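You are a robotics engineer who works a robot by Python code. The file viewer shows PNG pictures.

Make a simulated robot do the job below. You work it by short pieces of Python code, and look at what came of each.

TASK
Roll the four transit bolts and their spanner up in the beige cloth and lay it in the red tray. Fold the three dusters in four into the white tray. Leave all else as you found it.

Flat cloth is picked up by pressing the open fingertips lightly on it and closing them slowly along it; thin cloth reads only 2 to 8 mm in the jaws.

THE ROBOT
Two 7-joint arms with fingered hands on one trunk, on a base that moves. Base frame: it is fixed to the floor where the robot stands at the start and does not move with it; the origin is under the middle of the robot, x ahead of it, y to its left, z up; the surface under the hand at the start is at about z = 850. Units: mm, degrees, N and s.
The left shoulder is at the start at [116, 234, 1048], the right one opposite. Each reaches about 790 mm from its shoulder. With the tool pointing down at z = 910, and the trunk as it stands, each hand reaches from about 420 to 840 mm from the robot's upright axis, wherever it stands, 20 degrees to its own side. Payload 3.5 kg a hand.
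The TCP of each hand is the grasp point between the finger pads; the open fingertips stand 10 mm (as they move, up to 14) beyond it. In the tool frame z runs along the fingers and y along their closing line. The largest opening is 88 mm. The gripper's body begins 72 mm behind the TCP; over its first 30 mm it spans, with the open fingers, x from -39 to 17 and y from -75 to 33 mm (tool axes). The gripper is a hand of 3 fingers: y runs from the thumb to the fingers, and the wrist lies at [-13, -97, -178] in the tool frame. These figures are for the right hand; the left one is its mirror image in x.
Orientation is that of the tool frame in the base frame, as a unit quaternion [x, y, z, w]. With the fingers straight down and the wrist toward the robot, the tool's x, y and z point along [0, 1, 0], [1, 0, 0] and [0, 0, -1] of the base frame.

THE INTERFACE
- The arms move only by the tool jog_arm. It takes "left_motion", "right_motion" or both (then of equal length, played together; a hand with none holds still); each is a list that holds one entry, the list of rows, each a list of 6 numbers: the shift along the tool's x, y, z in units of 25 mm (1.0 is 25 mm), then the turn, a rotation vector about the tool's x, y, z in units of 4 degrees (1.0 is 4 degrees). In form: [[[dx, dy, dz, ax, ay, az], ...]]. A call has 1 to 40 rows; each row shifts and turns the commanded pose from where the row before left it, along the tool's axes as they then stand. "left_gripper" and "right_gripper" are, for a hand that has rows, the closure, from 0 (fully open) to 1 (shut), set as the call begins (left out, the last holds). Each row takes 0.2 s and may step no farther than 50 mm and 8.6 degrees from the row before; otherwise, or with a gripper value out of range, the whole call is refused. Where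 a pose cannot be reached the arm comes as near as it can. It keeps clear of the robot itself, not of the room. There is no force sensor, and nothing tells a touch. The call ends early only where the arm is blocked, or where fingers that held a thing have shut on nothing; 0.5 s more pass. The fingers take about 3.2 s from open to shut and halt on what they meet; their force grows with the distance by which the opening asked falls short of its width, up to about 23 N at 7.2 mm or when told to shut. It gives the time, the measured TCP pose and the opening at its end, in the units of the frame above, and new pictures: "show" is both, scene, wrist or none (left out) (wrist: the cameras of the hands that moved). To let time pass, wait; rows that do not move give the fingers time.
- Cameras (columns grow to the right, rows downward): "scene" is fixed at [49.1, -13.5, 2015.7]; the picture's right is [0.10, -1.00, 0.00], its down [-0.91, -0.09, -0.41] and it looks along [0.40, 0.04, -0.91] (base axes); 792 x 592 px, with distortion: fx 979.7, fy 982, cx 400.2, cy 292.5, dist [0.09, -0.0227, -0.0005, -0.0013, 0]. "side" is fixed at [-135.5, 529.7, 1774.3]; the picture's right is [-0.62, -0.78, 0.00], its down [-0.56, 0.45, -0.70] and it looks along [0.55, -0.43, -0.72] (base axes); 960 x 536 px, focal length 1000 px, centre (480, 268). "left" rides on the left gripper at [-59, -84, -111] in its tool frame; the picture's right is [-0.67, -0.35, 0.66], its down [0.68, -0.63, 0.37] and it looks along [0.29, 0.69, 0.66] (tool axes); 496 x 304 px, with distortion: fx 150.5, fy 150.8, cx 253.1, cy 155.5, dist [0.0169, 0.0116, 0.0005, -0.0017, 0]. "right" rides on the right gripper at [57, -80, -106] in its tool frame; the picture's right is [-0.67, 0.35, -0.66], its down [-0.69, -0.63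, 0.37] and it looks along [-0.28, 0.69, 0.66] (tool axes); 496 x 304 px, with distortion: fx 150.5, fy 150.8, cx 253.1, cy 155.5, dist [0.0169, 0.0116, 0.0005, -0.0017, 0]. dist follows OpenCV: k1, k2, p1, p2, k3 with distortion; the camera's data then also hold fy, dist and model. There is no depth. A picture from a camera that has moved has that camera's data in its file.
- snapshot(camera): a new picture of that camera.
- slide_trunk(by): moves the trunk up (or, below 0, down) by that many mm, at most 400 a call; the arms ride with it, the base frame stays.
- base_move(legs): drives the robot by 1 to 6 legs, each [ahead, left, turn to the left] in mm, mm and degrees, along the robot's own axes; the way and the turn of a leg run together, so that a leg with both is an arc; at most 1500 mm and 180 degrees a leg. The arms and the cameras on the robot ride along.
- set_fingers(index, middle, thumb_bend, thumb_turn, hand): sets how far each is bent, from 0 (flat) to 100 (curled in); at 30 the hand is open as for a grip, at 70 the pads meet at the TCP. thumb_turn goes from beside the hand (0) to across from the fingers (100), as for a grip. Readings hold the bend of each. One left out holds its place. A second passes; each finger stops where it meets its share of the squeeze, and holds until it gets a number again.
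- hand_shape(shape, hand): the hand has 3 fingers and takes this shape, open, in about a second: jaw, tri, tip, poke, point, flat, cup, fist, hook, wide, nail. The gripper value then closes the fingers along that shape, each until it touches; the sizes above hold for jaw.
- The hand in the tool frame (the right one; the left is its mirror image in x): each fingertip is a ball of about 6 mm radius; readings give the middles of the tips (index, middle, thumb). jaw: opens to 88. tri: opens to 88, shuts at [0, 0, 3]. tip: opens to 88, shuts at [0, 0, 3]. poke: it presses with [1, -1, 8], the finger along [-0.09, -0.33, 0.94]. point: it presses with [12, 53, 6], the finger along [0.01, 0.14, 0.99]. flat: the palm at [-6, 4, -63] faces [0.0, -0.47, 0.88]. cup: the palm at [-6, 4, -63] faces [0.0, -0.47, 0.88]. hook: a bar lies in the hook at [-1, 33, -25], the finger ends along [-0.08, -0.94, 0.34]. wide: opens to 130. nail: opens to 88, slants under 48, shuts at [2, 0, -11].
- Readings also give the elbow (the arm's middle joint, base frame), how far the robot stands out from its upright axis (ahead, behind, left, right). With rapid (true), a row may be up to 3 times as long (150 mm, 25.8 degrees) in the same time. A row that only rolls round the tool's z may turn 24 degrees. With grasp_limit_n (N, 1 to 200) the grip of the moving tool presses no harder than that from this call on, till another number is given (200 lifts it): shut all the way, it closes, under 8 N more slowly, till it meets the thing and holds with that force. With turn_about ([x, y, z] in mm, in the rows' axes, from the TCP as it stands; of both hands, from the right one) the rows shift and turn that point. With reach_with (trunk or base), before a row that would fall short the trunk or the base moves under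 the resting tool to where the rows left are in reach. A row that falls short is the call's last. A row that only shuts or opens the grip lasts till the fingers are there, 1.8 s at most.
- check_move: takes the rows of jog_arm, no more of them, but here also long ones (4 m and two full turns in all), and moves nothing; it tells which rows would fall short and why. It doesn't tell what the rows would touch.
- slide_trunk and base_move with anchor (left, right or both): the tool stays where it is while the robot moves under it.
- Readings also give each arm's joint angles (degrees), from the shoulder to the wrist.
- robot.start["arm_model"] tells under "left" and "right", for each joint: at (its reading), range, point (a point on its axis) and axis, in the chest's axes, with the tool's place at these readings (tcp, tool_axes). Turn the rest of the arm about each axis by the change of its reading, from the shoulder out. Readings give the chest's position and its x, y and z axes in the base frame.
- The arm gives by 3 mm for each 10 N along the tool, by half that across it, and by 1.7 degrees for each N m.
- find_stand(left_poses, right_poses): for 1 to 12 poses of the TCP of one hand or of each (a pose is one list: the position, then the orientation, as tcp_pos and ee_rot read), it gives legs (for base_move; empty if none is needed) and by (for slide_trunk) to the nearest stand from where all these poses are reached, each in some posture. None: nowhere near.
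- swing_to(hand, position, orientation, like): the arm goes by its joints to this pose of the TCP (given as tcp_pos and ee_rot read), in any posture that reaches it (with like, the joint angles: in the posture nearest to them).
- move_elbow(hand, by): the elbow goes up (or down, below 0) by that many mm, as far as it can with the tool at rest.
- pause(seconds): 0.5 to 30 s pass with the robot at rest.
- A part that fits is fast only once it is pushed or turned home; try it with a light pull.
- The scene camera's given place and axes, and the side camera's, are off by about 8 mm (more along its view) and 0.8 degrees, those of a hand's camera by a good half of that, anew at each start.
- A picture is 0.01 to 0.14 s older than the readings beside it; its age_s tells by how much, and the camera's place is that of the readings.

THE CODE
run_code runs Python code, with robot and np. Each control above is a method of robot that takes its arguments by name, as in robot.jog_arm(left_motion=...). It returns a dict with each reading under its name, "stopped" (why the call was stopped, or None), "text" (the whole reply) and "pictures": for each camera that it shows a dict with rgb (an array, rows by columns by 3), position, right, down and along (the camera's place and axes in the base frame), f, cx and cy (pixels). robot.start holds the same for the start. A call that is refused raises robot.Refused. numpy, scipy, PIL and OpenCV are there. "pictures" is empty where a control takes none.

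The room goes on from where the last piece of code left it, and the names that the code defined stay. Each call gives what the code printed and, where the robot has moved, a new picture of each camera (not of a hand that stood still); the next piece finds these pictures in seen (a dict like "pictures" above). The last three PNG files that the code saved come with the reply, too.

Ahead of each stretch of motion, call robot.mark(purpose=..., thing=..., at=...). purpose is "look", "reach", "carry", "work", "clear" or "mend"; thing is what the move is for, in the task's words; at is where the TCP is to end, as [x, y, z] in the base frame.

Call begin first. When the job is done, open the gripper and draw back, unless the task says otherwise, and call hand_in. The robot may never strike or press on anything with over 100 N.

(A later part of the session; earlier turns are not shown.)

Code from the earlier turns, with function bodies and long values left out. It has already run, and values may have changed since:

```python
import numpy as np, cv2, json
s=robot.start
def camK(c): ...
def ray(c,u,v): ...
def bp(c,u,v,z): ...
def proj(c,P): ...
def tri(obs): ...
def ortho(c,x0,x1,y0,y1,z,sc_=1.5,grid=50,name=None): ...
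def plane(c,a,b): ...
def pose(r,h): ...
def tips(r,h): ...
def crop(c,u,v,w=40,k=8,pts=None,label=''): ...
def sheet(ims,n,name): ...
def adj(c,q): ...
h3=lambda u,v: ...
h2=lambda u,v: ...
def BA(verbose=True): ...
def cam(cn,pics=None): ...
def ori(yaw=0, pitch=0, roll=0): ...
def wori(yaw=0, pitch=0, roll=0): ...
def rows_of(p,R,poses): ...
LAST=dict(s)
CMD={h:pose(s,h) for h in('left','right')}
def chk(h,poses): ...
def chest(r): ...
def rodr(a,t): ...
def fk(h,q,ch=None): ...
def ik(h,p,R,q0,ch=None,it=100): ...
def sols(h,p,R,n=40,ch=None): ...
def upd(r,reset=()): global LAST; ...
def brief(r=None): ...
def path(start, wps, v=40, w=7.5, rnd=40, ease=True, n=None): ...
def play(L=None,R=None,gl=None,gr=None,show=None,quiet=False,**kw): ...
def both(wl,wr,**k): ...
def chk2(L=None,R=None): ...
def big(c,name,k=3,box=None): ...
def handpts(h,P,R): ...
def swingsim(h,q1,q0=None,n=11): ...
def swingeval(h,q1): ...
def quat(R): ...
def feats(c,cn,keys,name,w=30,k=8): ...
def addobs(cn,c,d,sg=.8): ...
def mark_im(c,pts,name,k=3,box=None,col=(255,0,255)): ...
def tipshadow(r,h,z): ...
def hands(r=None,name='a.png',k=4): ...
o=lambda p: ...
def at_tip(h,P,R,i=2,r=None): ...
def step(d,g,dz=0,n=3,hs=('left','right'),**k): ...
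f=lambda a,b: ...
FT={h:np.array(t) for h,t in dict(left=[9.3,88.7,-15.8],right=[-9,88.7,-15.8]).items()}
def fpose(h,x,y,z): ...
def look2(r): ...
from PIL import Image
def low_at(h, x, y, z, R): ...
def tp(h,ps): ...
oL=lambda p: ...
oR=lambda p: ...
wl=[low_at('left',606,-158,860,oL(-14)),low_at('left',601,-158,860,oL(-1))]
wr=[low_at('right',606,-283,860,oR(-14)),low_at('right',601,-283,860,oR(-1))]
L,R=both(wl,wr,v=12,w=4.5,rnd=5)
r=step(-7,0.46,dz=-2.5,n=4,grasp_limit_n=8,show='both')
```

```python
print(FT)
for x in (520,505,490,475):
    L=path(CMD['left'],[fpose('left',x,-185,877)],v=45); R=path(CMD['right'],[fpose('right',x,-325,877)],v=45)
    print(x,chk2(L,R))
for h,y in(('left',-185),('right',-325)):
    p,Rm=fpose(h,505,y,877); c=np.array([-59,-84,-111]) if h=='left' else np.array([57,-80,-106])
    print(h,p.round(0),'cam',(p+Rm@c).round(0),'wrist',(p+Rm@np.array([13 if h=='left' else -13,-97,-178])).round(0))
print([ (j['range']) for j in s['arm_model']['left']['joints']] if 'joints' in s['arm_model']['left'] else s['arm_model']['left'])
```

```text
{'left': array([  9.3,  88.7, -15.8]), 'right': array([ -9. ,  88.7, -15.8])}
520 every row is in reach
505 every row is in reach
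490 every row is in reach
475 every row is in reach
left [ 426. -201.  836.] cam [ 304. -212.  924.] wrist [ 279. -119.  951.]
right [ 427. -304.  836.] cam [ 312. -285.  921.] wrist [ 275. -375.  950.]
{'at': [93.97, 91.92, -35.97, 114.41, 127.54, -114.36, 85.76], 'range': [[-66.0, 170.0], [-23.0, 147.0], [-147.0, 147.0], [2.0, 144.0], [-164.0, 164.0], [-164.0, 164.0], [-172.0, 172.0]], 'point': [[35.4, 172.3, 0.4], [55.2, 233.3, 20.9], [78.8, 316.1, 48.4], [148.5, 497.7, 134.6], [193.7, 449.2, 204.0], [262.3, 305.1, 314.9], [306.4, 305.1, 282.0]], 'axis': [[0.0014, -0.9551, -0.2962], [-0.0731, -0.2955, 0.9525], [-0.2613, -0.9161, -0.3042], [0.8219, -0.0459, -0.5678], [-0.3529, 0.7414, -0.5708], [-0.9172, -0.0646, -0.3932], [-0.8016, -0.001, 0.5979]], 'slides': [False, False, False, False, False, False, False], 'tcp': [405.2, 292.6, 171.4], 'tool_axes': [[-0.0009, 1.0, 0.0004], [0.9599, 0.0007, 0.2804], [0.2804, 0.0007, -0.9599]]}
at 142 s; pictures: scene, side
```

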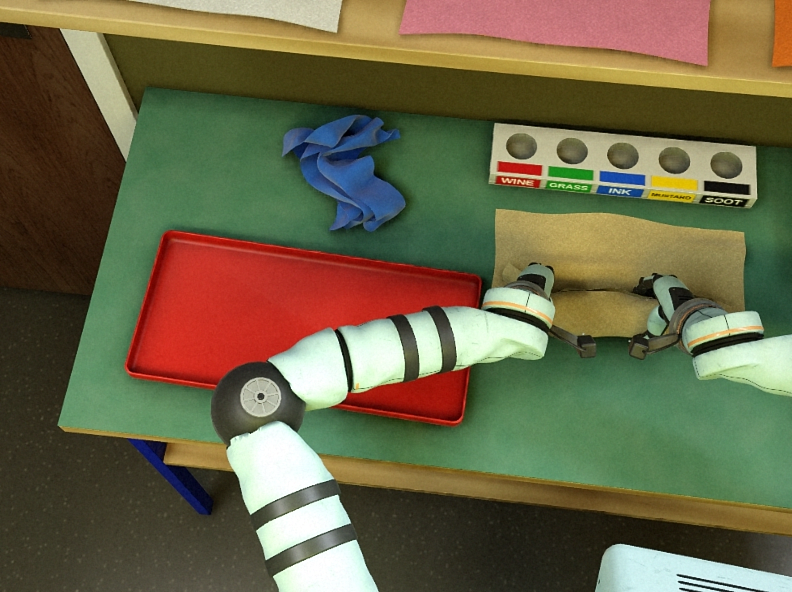

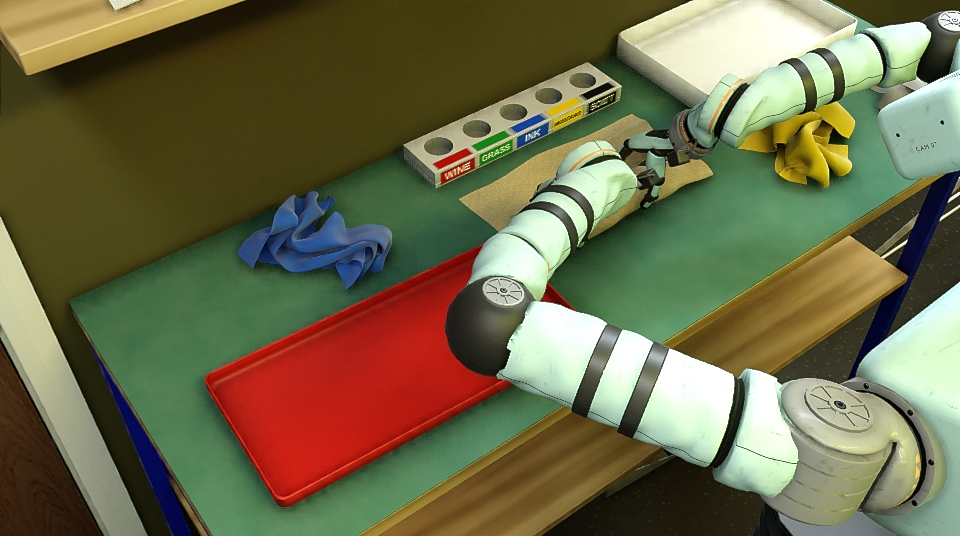

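```python
robot.mark(purpose='work',thing='beige cloth with bolts (draw the roll taut)',at=[497,-226,866])
r=step(0,0.62,dz=0,n=2,grasp_limit_n=10)
wl=[(CMD['left'][0]+[-15,-3,4],CMD['left'][1]),(CMD['left'][0]+[-45,-8,0],CMD['left'][1])]
wr=[(CMD['right'][0]+[-15,-3,4],CMD['right'][1]),(CMD['right'][0]+[-45,-8,0],CMD['right'][1])]
L,R=both(wl,wr,v=10,rnd=8)
r=play(L,R,show='both')
for h in('left','right'): print(h,tips(r,h).round(1).tolist())
hands(r,'a.png'); big(r['pictures']['scene'],'b.png',4,(470,190,792,420))
```

```text
t 142.9 stopped None base [-56.8, -239.8, -0.2] chest [0.6, -240.3, 1042.3]
  left [ 543.3 -156.6  865.2] err [ 1.4 -0.3 -0.8] 0.3 w 40.3 q [103, 58, -83, 106, 82, -70, 100] el [317.0, 145.0, 1089.0]
  right [ 542.9 -280.3  865.7] err [ 1.3 -0.3 -1.5] 0.4 w 38.7 q [103, 52, -82, 104, 80, -75, 112] el [334.0, -596.0, 1080.0]
left [[568.7, -164.0, 863.0], [569.5, -150.9, 859.7], [515.1, -156.9, 863.0]]
right [[569.0, -275.2, 863.8], [569.4, -288.9, 859.0], [517.5, -279.7, 863.6]]
t 144.5 stopped None base [-56.8, -239.8, -0.2] chest [0.6, -240.3, 1042.9]
  left [ 498.7 -164.2  865.3] err [ 1.8  0.1 -0.7] 0.3 w 40.0 q [104, 60, -84, 116, 80, -75, 110] el [311.0, 153.0, 1095.0]
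  right [ 498.3 -288.2  866.2] err [ 1.7 -0.2 -1. ] 0.3 w 39.0 q [104, 56, -83, 115, 78, -78, 121] el [324.0, -614.0, 1091.0]
left [[524.1, -171.5, 863.1], [524.9, -158.4, 859.8], [470.5, -164.5, 863.1]]
right [[524.4, -283.1, 864.4], [524.8, -296.8, 859.6], [471.7, -286.7, 863.7]]
at 144 s; pictures: scene, right, left, side, a.png, b.png
```

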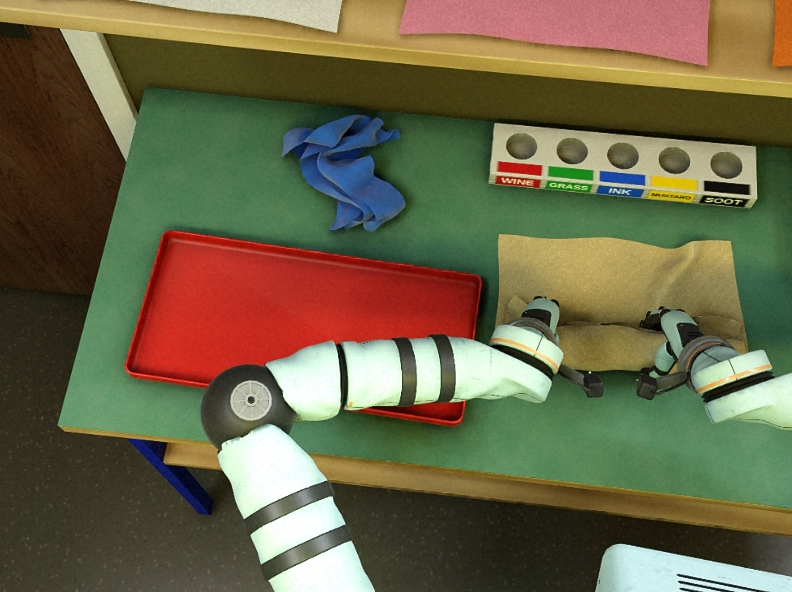

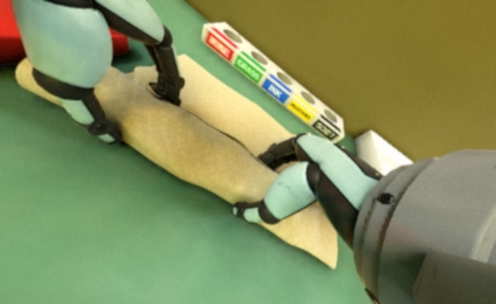

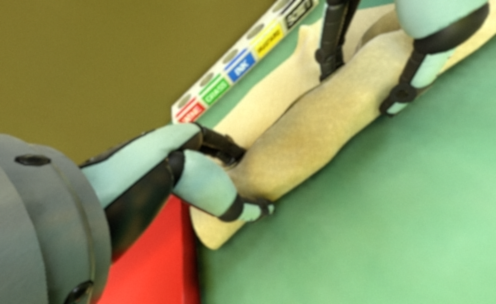

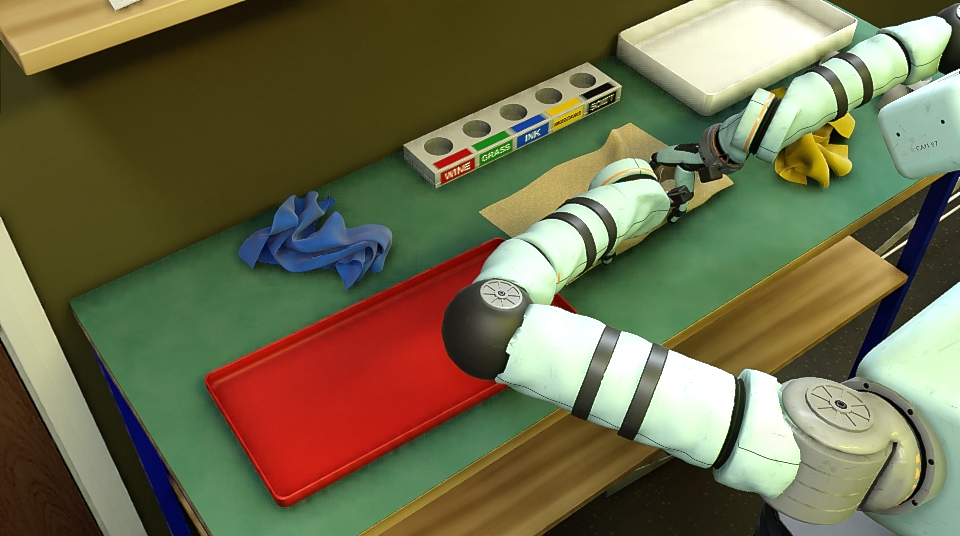

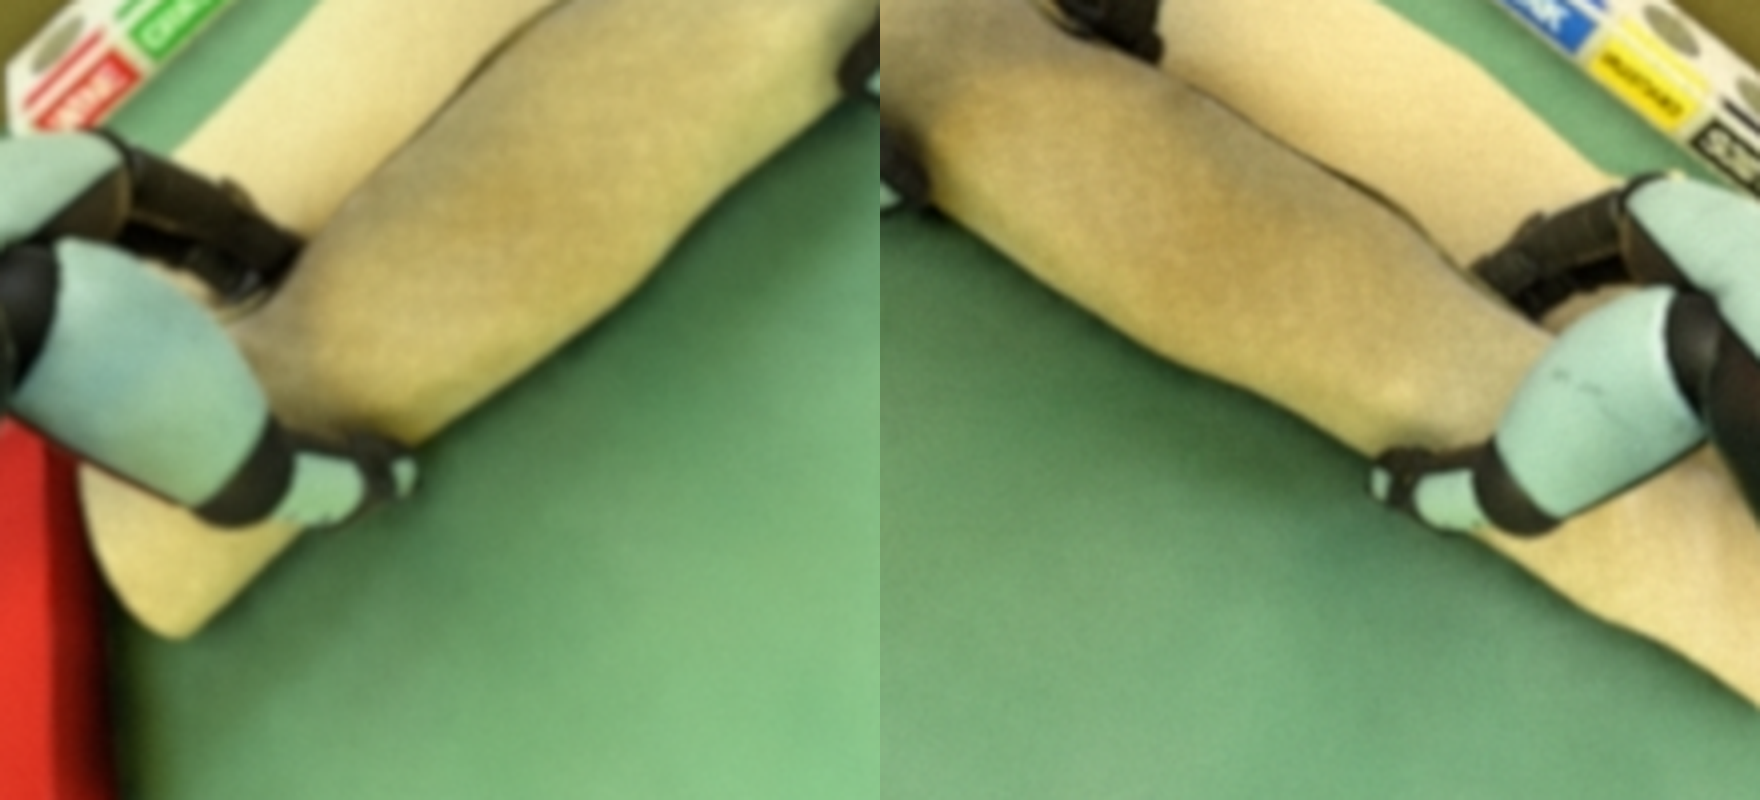

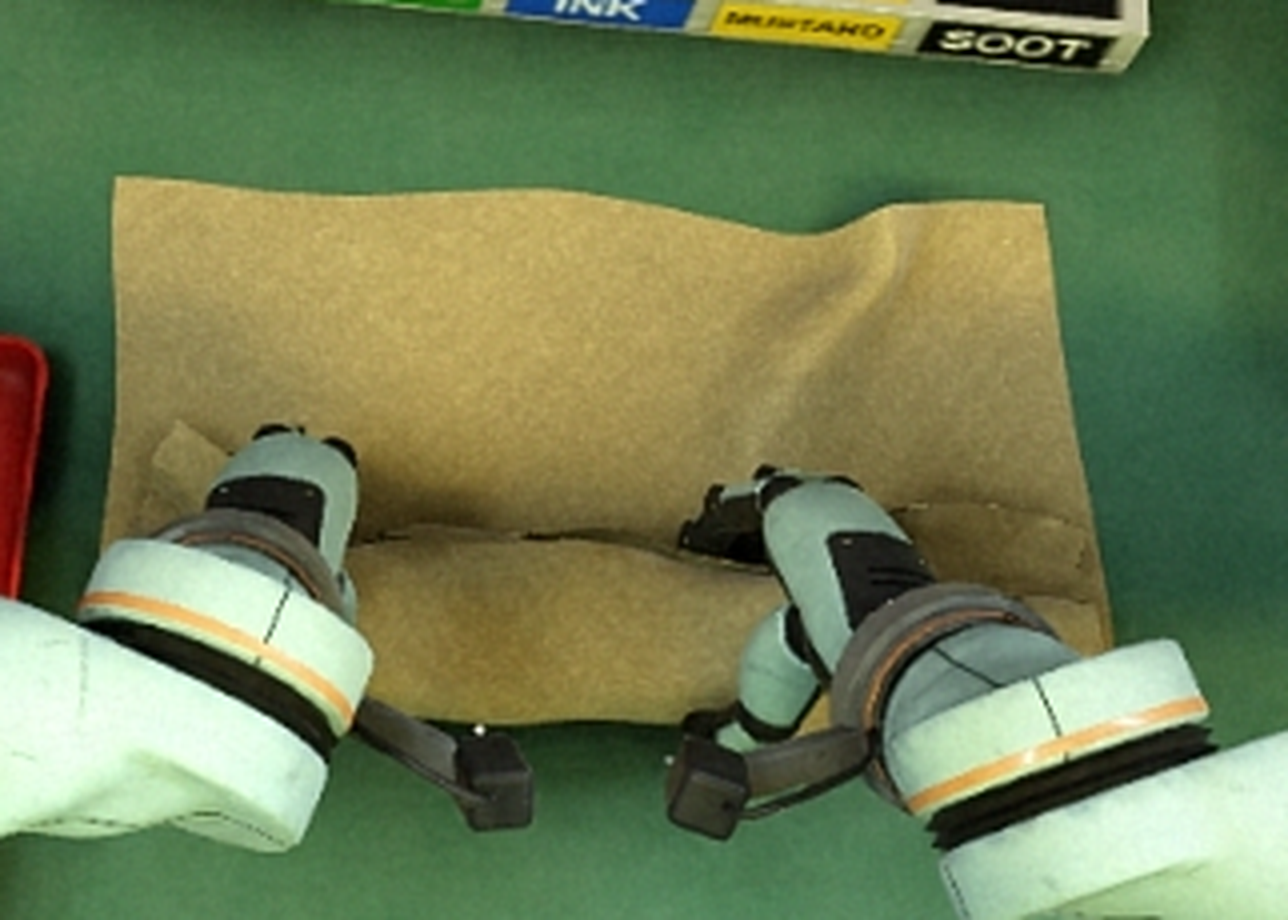

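```python
robot.mark(purpose='clear',thing='beige roll',at=[470,-240,925])
r=play([CMD['left']]*3,[CMD['right']]*3,gl=0.2,gr=0.2,grasp_limit_n=200,quiet=True)
print(LAST['left_gripper_width'],LAST['right_gripper_width'])
pl=fpose('left',515,-185,950); pr=fpose('right',525,-335,950)
wl=[(CMD['left'][0]+[0,0,45],CMD['left'][1]),pl]; wr=[(CMD['right'][0]+[0,0,45],CMD['right'][1]),pr]
L,R=both(wl,wr,v=30,w=7,rnd=15)
print(chk2(L,R),len(L),pl[0],pr[0])
for ps,h in((L,'left'),(R,'right')): print([round(min(t[2] for t in tp(h,p))) for p in ps])
```

```text
68.9 68.9
every row is in reach 7 [ 435.7 -200.7  909.1] [ 447.  -314.1  909. ]
[875, 900, 906, 902, 898, 894, 893]
[875, 899, 907, 902, 898, 894, 893]
at 146 s; pictures: scene, right, left, side
```

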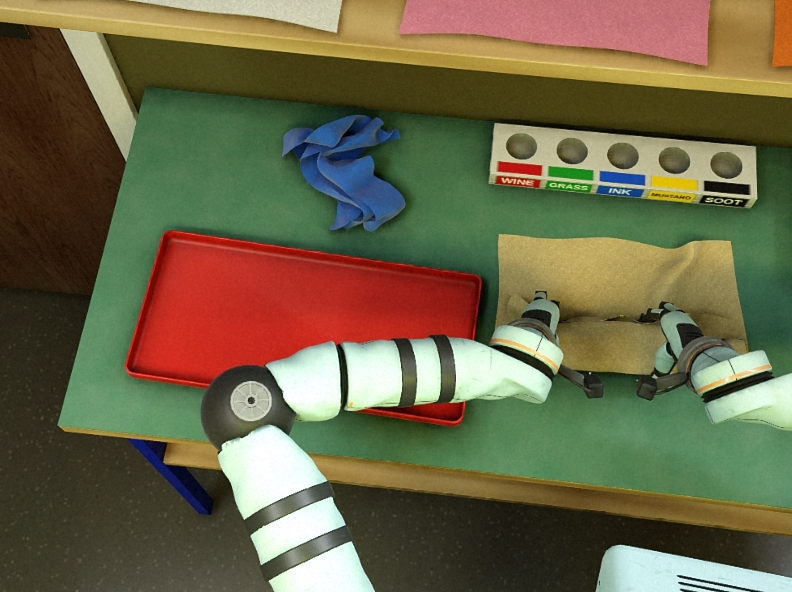

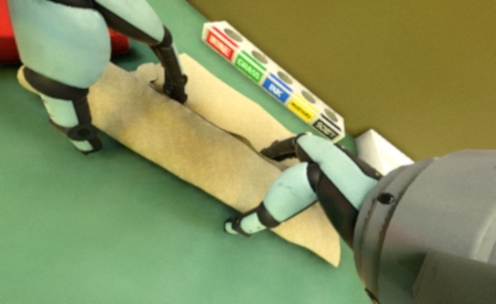

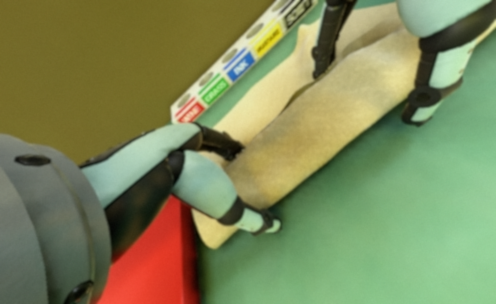

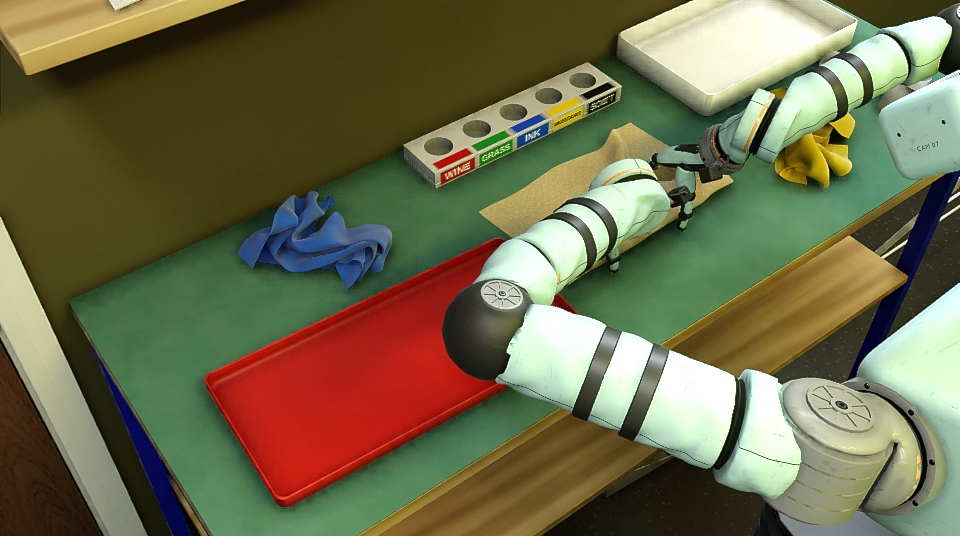

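```python
robot.mark(purpose='reach',thing='beige roll (to roll it on)',at=[441,-257,909])
r=play(L,R)
r=upd(robot.hand_shape(shape='flat',hand='left')); r=upd(robot.hand_shape(shape='flat',hand='right')); brief()
P={}
for n in ('scene','side','left','right'):
    P[n]=robot.snapshot(camera=n)['pictures'][n]
for h in('left','right'): print(h,tips(r,h).round(1).tolist())
ortho(cam('scene',P),420,700,-450,-60,865,sc_=3,grid=20,name='a.png')
big(P['side'],'b.png',5,(460,110,780,300))
```

```text
t 147.7 stopped None base [-56.8, -239.8, -0.2] chest [-0.6, -240.5, 1043.0]
  left [ 436.5 -200.3  907.7] err [ 0.8  0.4 -1.4] 0.3 w 68.9 q [99, 62, -82, 140, 51, -90, 146] el [307.0, 163.0, 1078.0]
  right [ 448. -315.  907.] err [ 1.  -0.9 -2. ] 0.2 w 68.9 q [97, 67, -81, 141, 50, -89, 146] el [289.0, -668.0, 1078.0]
t 149.5 stopped None base [-56.8, -239.8, -0.2] chest [-0.6, -240.6, 1043.0]
  left [ 436.7 -200.3  907.6] err [ 1.   0.4 -1.5] 0.3 w 80.6 q [99, 62, -82, 140, 51, -90, 146] el [307.0, 163.0, 1078.0]
  right [ 448.1 -315.2  906.9] err [ 1.1 -1.1 -2.1] 0.2 w 0.0 q [97, 67, -81, 141, 50, -89, 146] el [289.0, -668.0, 1078.0]
left [[504.1, -200.3, 956.1], [516.4, -185.2, 948.2], [465.4, -214.5, 970.5]]
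right [[515.9, -319.4, 955.1], [523.0, -334.5, 942.7], [473.1, -293.0, 970.2]]
at 149 s; pictures: scene, right, left, side, a.png, b.png
```

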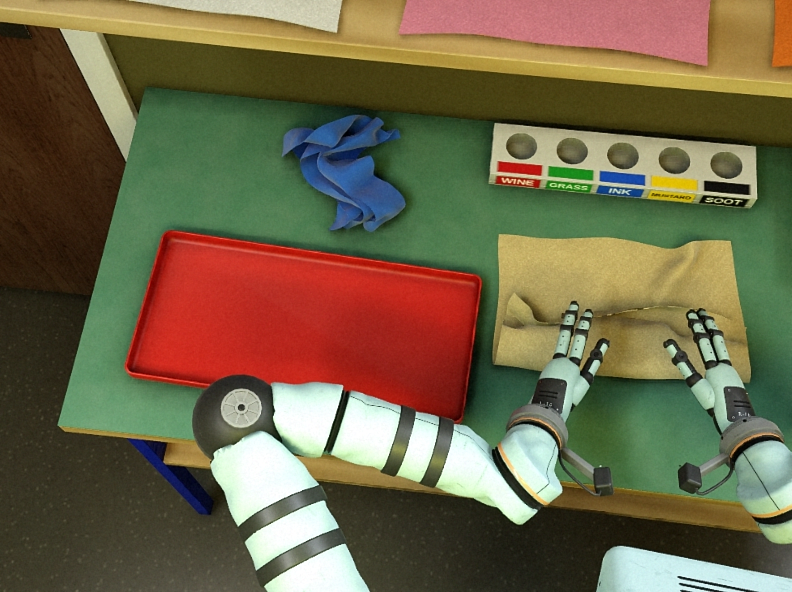

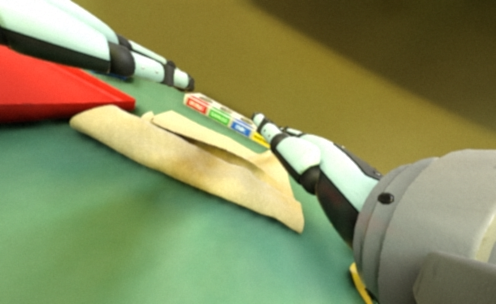

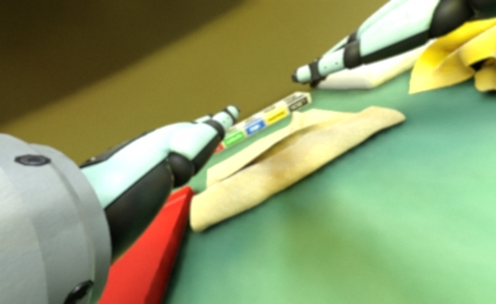

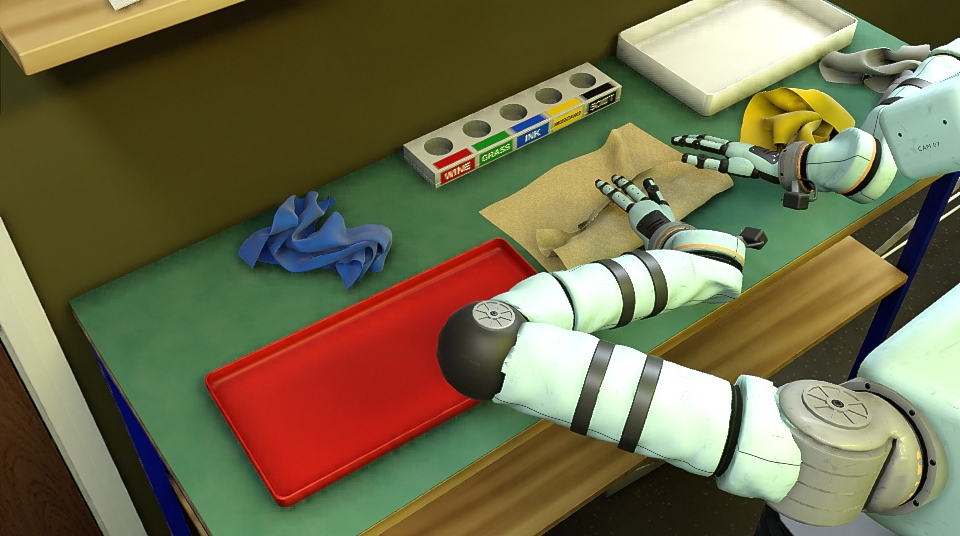

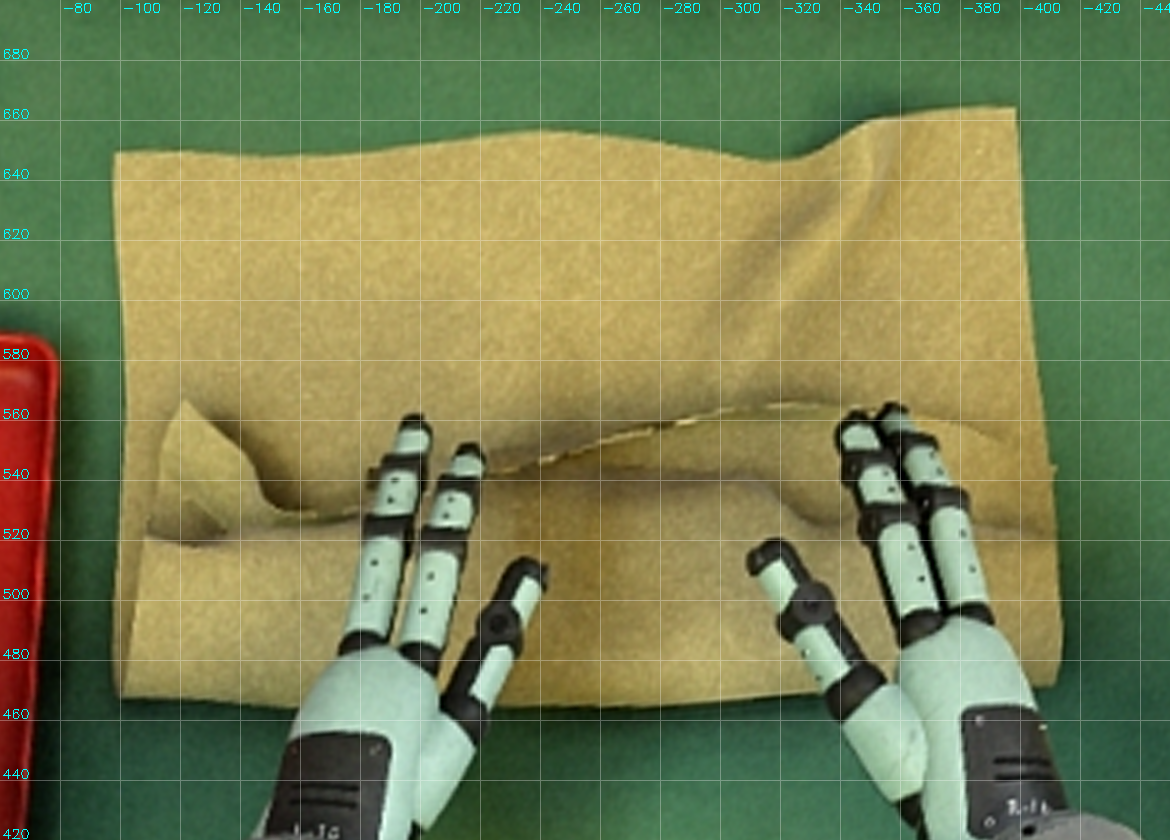

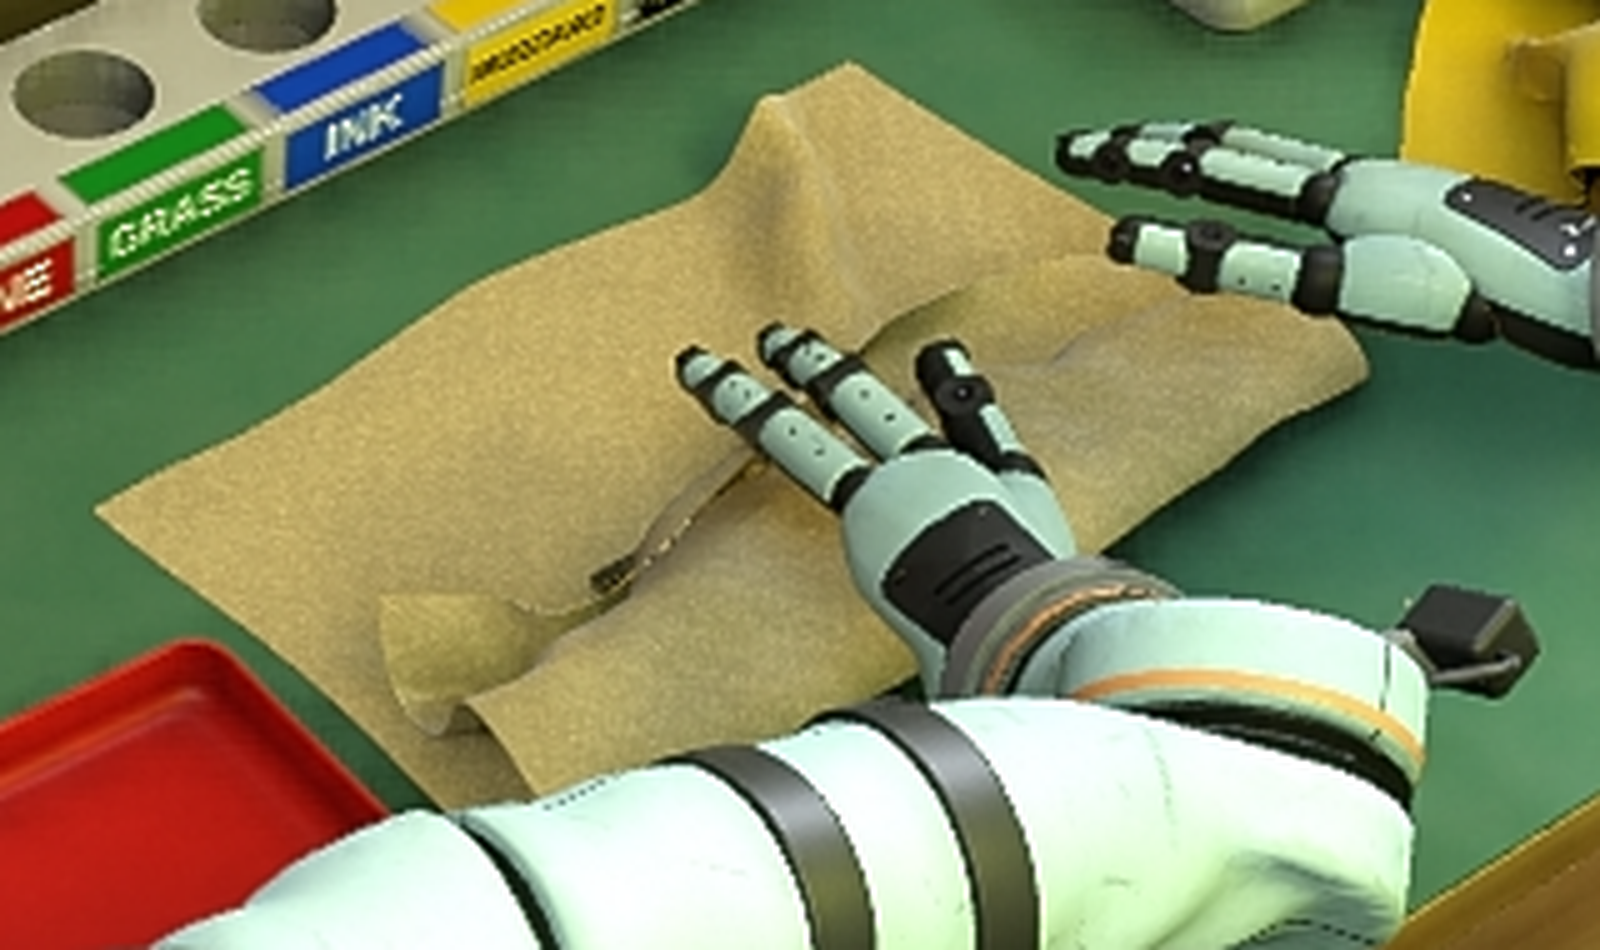

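```python
cs=cam('scene',P); cd=cam('side',P)
def o2px(c,X,Y,x1=700,y1=-60,z=865,k=3): return proj(c,np.array([[x1-Y/k,y1-X/k,z]]))[0]
for nm,(a,b) in dict(tip=((415,428),(692,362)),dip=((400,462),(712,380)),pip=((388,525),(765,420)),mcp=((365,643),(845,490)),itip=((470,458),(778,340)),imcp=((420,657),(925,450))).items():
    u=o2px(cs,*a); print(nm,tri([(cs,u[0],u[1]),(cd,460+b[0]/5-.5,110+b[1]/5-.5)]))
big(P['right'],'a.png',4,(0,0,330,250)); big(P['left'],'b.png',4,(166,0,496,250))
r=robot.pause(seconds=0.5) if False else None
print(LAST['text'])
```

```text
tip (array([ 520.5, -184.6,  950.1]), [np.float64(0.3287914419140882), np.float64(0.3287914419140389)])
dip (array([ 507.7, -179.1,  955.6]), [np.float64(0.4726821454568308), np.float64(0.4726821454566858)])
pip (array([ 485.9, -175. ,  960.2]), [np.float64(0.240398245305378), np.float64(0.2403982453054623)])
mcp (array([ 448.3, -166.4,  967.6]), [np.float64(1.1118446313007584), np.float64(1.1118446313006796)])
itip (array([ 507.3, -200.3,  958.2]), [np.float64(0.11925725481496605), np.float64(0.11925725481489913)])
imcp (array([ 439.2, -181.5,  979. ]), [np.float64(0.4130304057611753), np.float64(0.4130304057610709)])
time_s: 149.5
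left_tcp_pos: [436.7, -200.3, 907.6]
left_ee_rot: [0.704, 0.66, -0.021, 0.263]
left_gripper_width: 80.6
left_shape: flat
left_bend: [1.0, 0.0, 70.0, 0.0]
left_fingertips: [[-9.6, 79.9, -20.4], [8.8, 88.9, -15.7], [-33.0, 48.4, -39.4]]
left_joint angles: [99.1, 61.7, -81.6, 140.0, 51.2, -90.1, 146.0]
left_elbow: [307.0, 163.0, 1078.0]
right_tcp_pos: [448.1, -315.2, 906.9]
right_ee_rot: [0.683, 0.681, 0.264, -0.009]
right_gripper_width: 0.0
right_shape: flat
right_bend: [1.0, 4.0, 33.0, 11.0]
right_fingertips: [[9.5, 80.4, -19.4], [-9.5, 83.9, -11.9], [42.5, 43.7, -37.5]]
right_joint angles: [96.9, 67.3, -80.9, 141.0, 50.2, -89.2, 145.5]
right_elbow: [289.0, -668.0, 1078.0]
trunk travel left (down, up): [-129.0, 326.0]
robot x, y, heading: [-56.8, -239.8, -0.2]
stands out: [590.0, 250.0, 470.0, 500.0]
chest position: [-0.6, -240.6, 1043.0]
chest axes: [[0.9603, 0.0006, -0.2789], [-0.0006, 1.0, 0.0001], [0.2789, 0.0001, 0.9603]]
at 149 s; pictures: a.png, b.png
```

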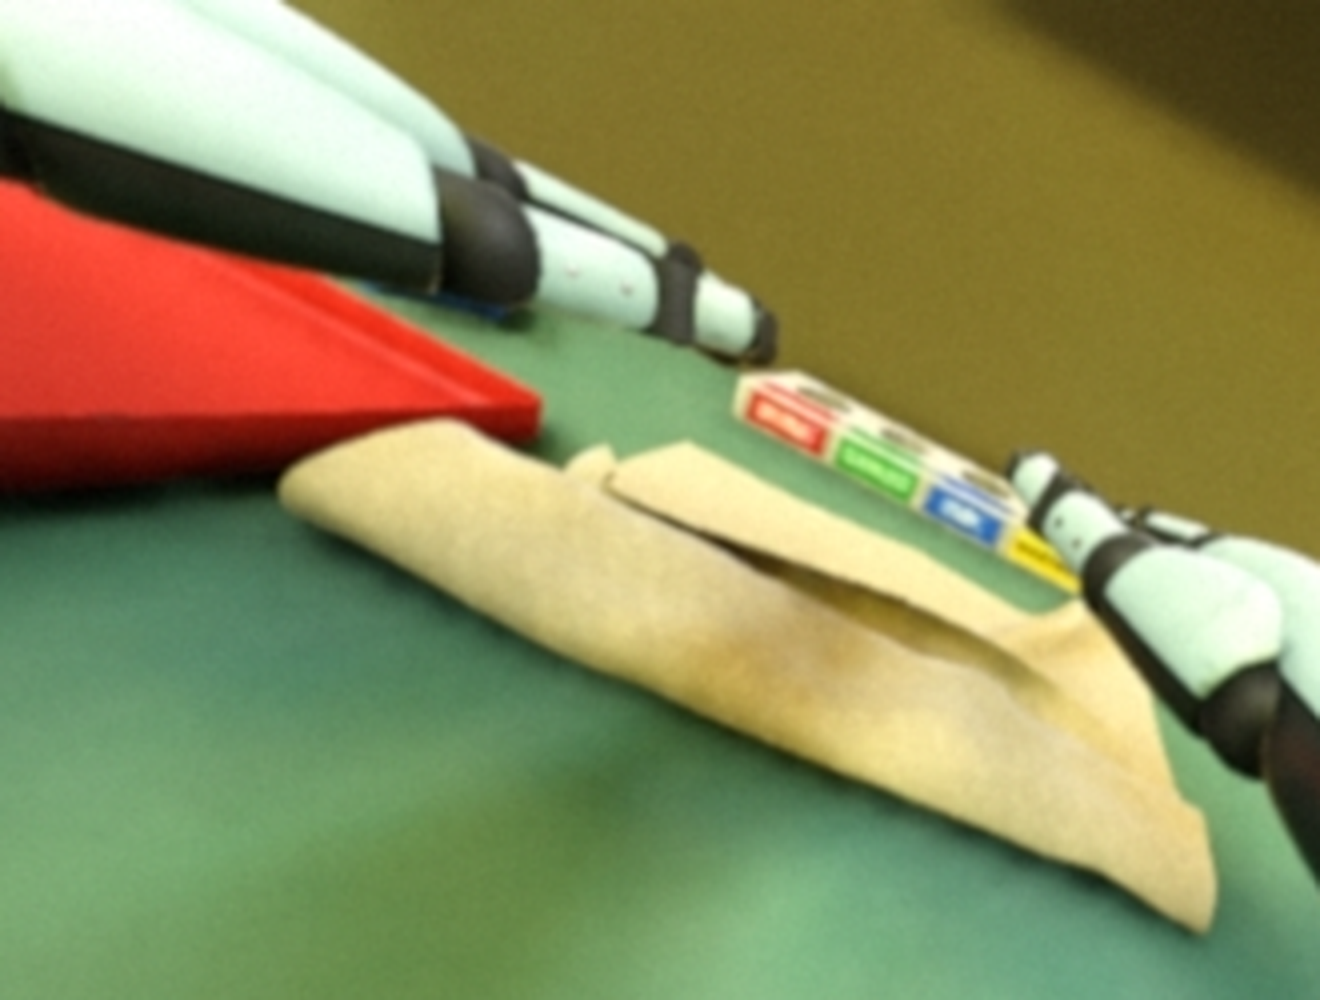

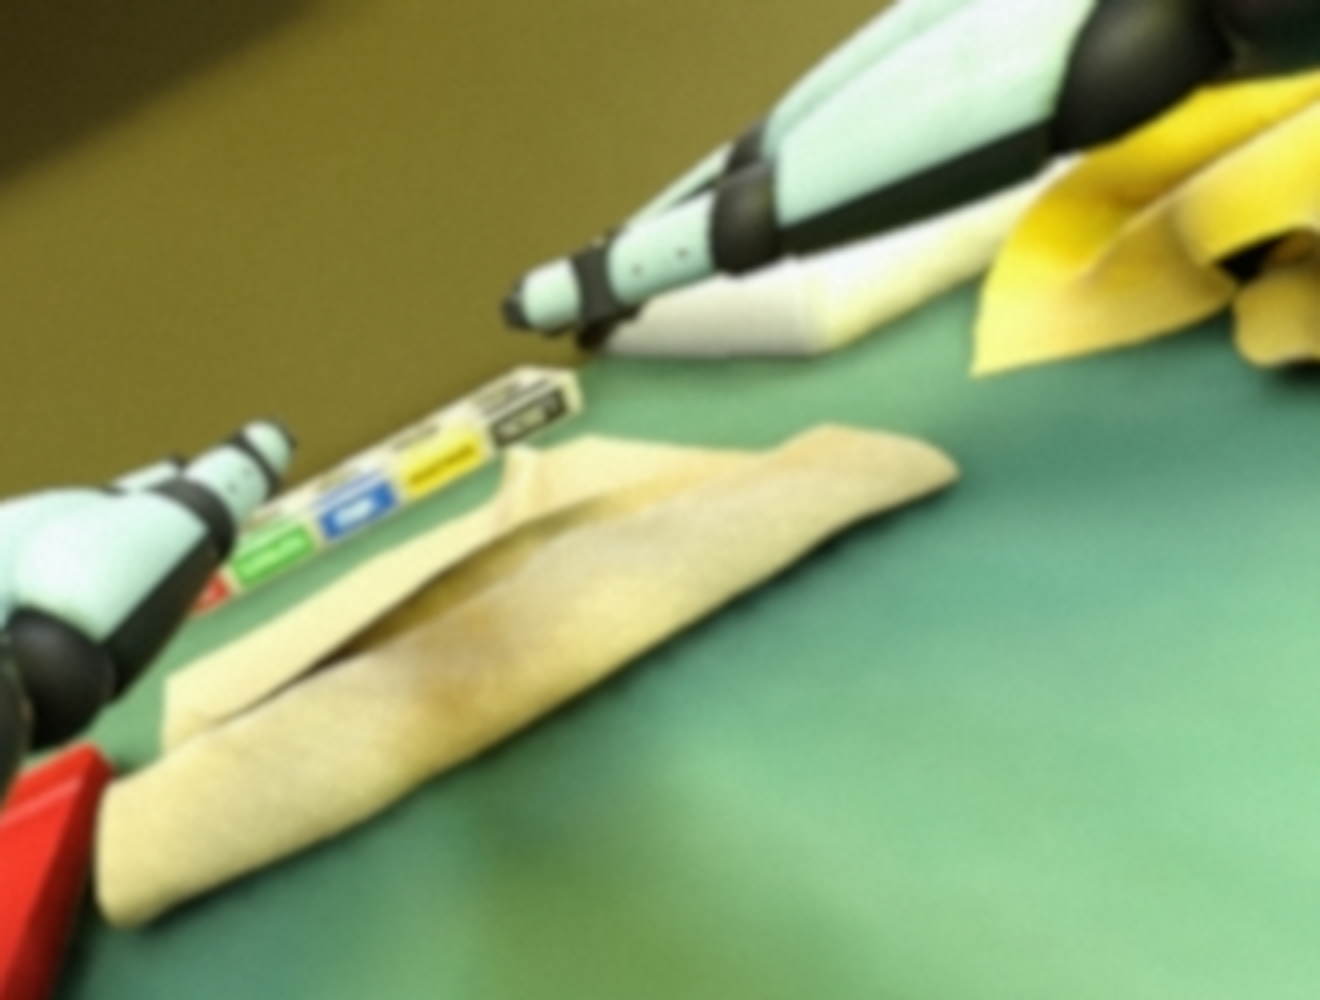

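```python
robot.mark(purpose='work',thing='beige cloth (roll it up)',at=[500,-255,826])
L,R=both([fpose('left',507,-190,876)],[fpose('right',507,-325,876)],v=22)
print(chk2(L,R))
r=play(L,R)
for h in('left','right'): print(h,tips(r,h)[1].round(1).tolist(),r[h+'_fingertips'][1],r[h+'_bend'])
def stroke(x0,x1,z0,z1,yl=-190,yr=-325,v=12,dxr=0,dzr=0,**k):
    L,R=both([fpose('left',x1,yl,z1)],[fpose('right',x1+dxr,yr,z1+dzr)],v=v)
    r=play(L,R,**k)
    for h in('left','right'): print(h,tips(r,h)[1].round(1).tolist(),r[h+'_fingertips'][1],r[h+'_bend'])
    return r
def view(r=None,x0=420,x1=730):
    global P
    P={n:robot.snapshot(camera=n)['pictures'][n] for n in ('scene','side','left','right')}
    ortho(cam('scene',P),x0,x1,-450,-60,865,sc_=3,grid=20,name='a.png')
    big(P['side'],'b.png',5,(460,110,780,300))
    Image.fromarray(np.hstack([mark_im(P['left'],None,None,3,(166,30,496,280)),mark_im(P['right'],None,None,3,(0,30,330,280))])).save('c.png')
view()
```

```text
every row is in reach
t 151.0 stopped None base [-56.8, -239.8, -0.2] chest [-0.6, -240.5, 1041.9]
  left [ 428.2 -205.4  834. ] err [ 0.5  0.3 -1.1] 0.2 w 80.6 q [89, 56, -88, 138, 37, -93, 150] el [315.0, 153.0, 1020.0]
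  right [ 429.1 -304.8  833.4] err [ 0.1 -0.7 -1.6] 0.2 w 80.6 q [87, 60, -87, 140, 37, -95, 152] el [302.0, -653.0, 1020.0]
left [508.3, -191.0, 876.5] [7.7, 89.9, -16.8] [1.0, 0.0, 70.0, 0.0]
right [508.2, -326.1, 877.0] [-8.7, 90.7, -17.8] [0.0, 0.0, 70.0, 0.0]
at 151 s; pictures: scene, right, left, side, a.png, b.png, c.png
```

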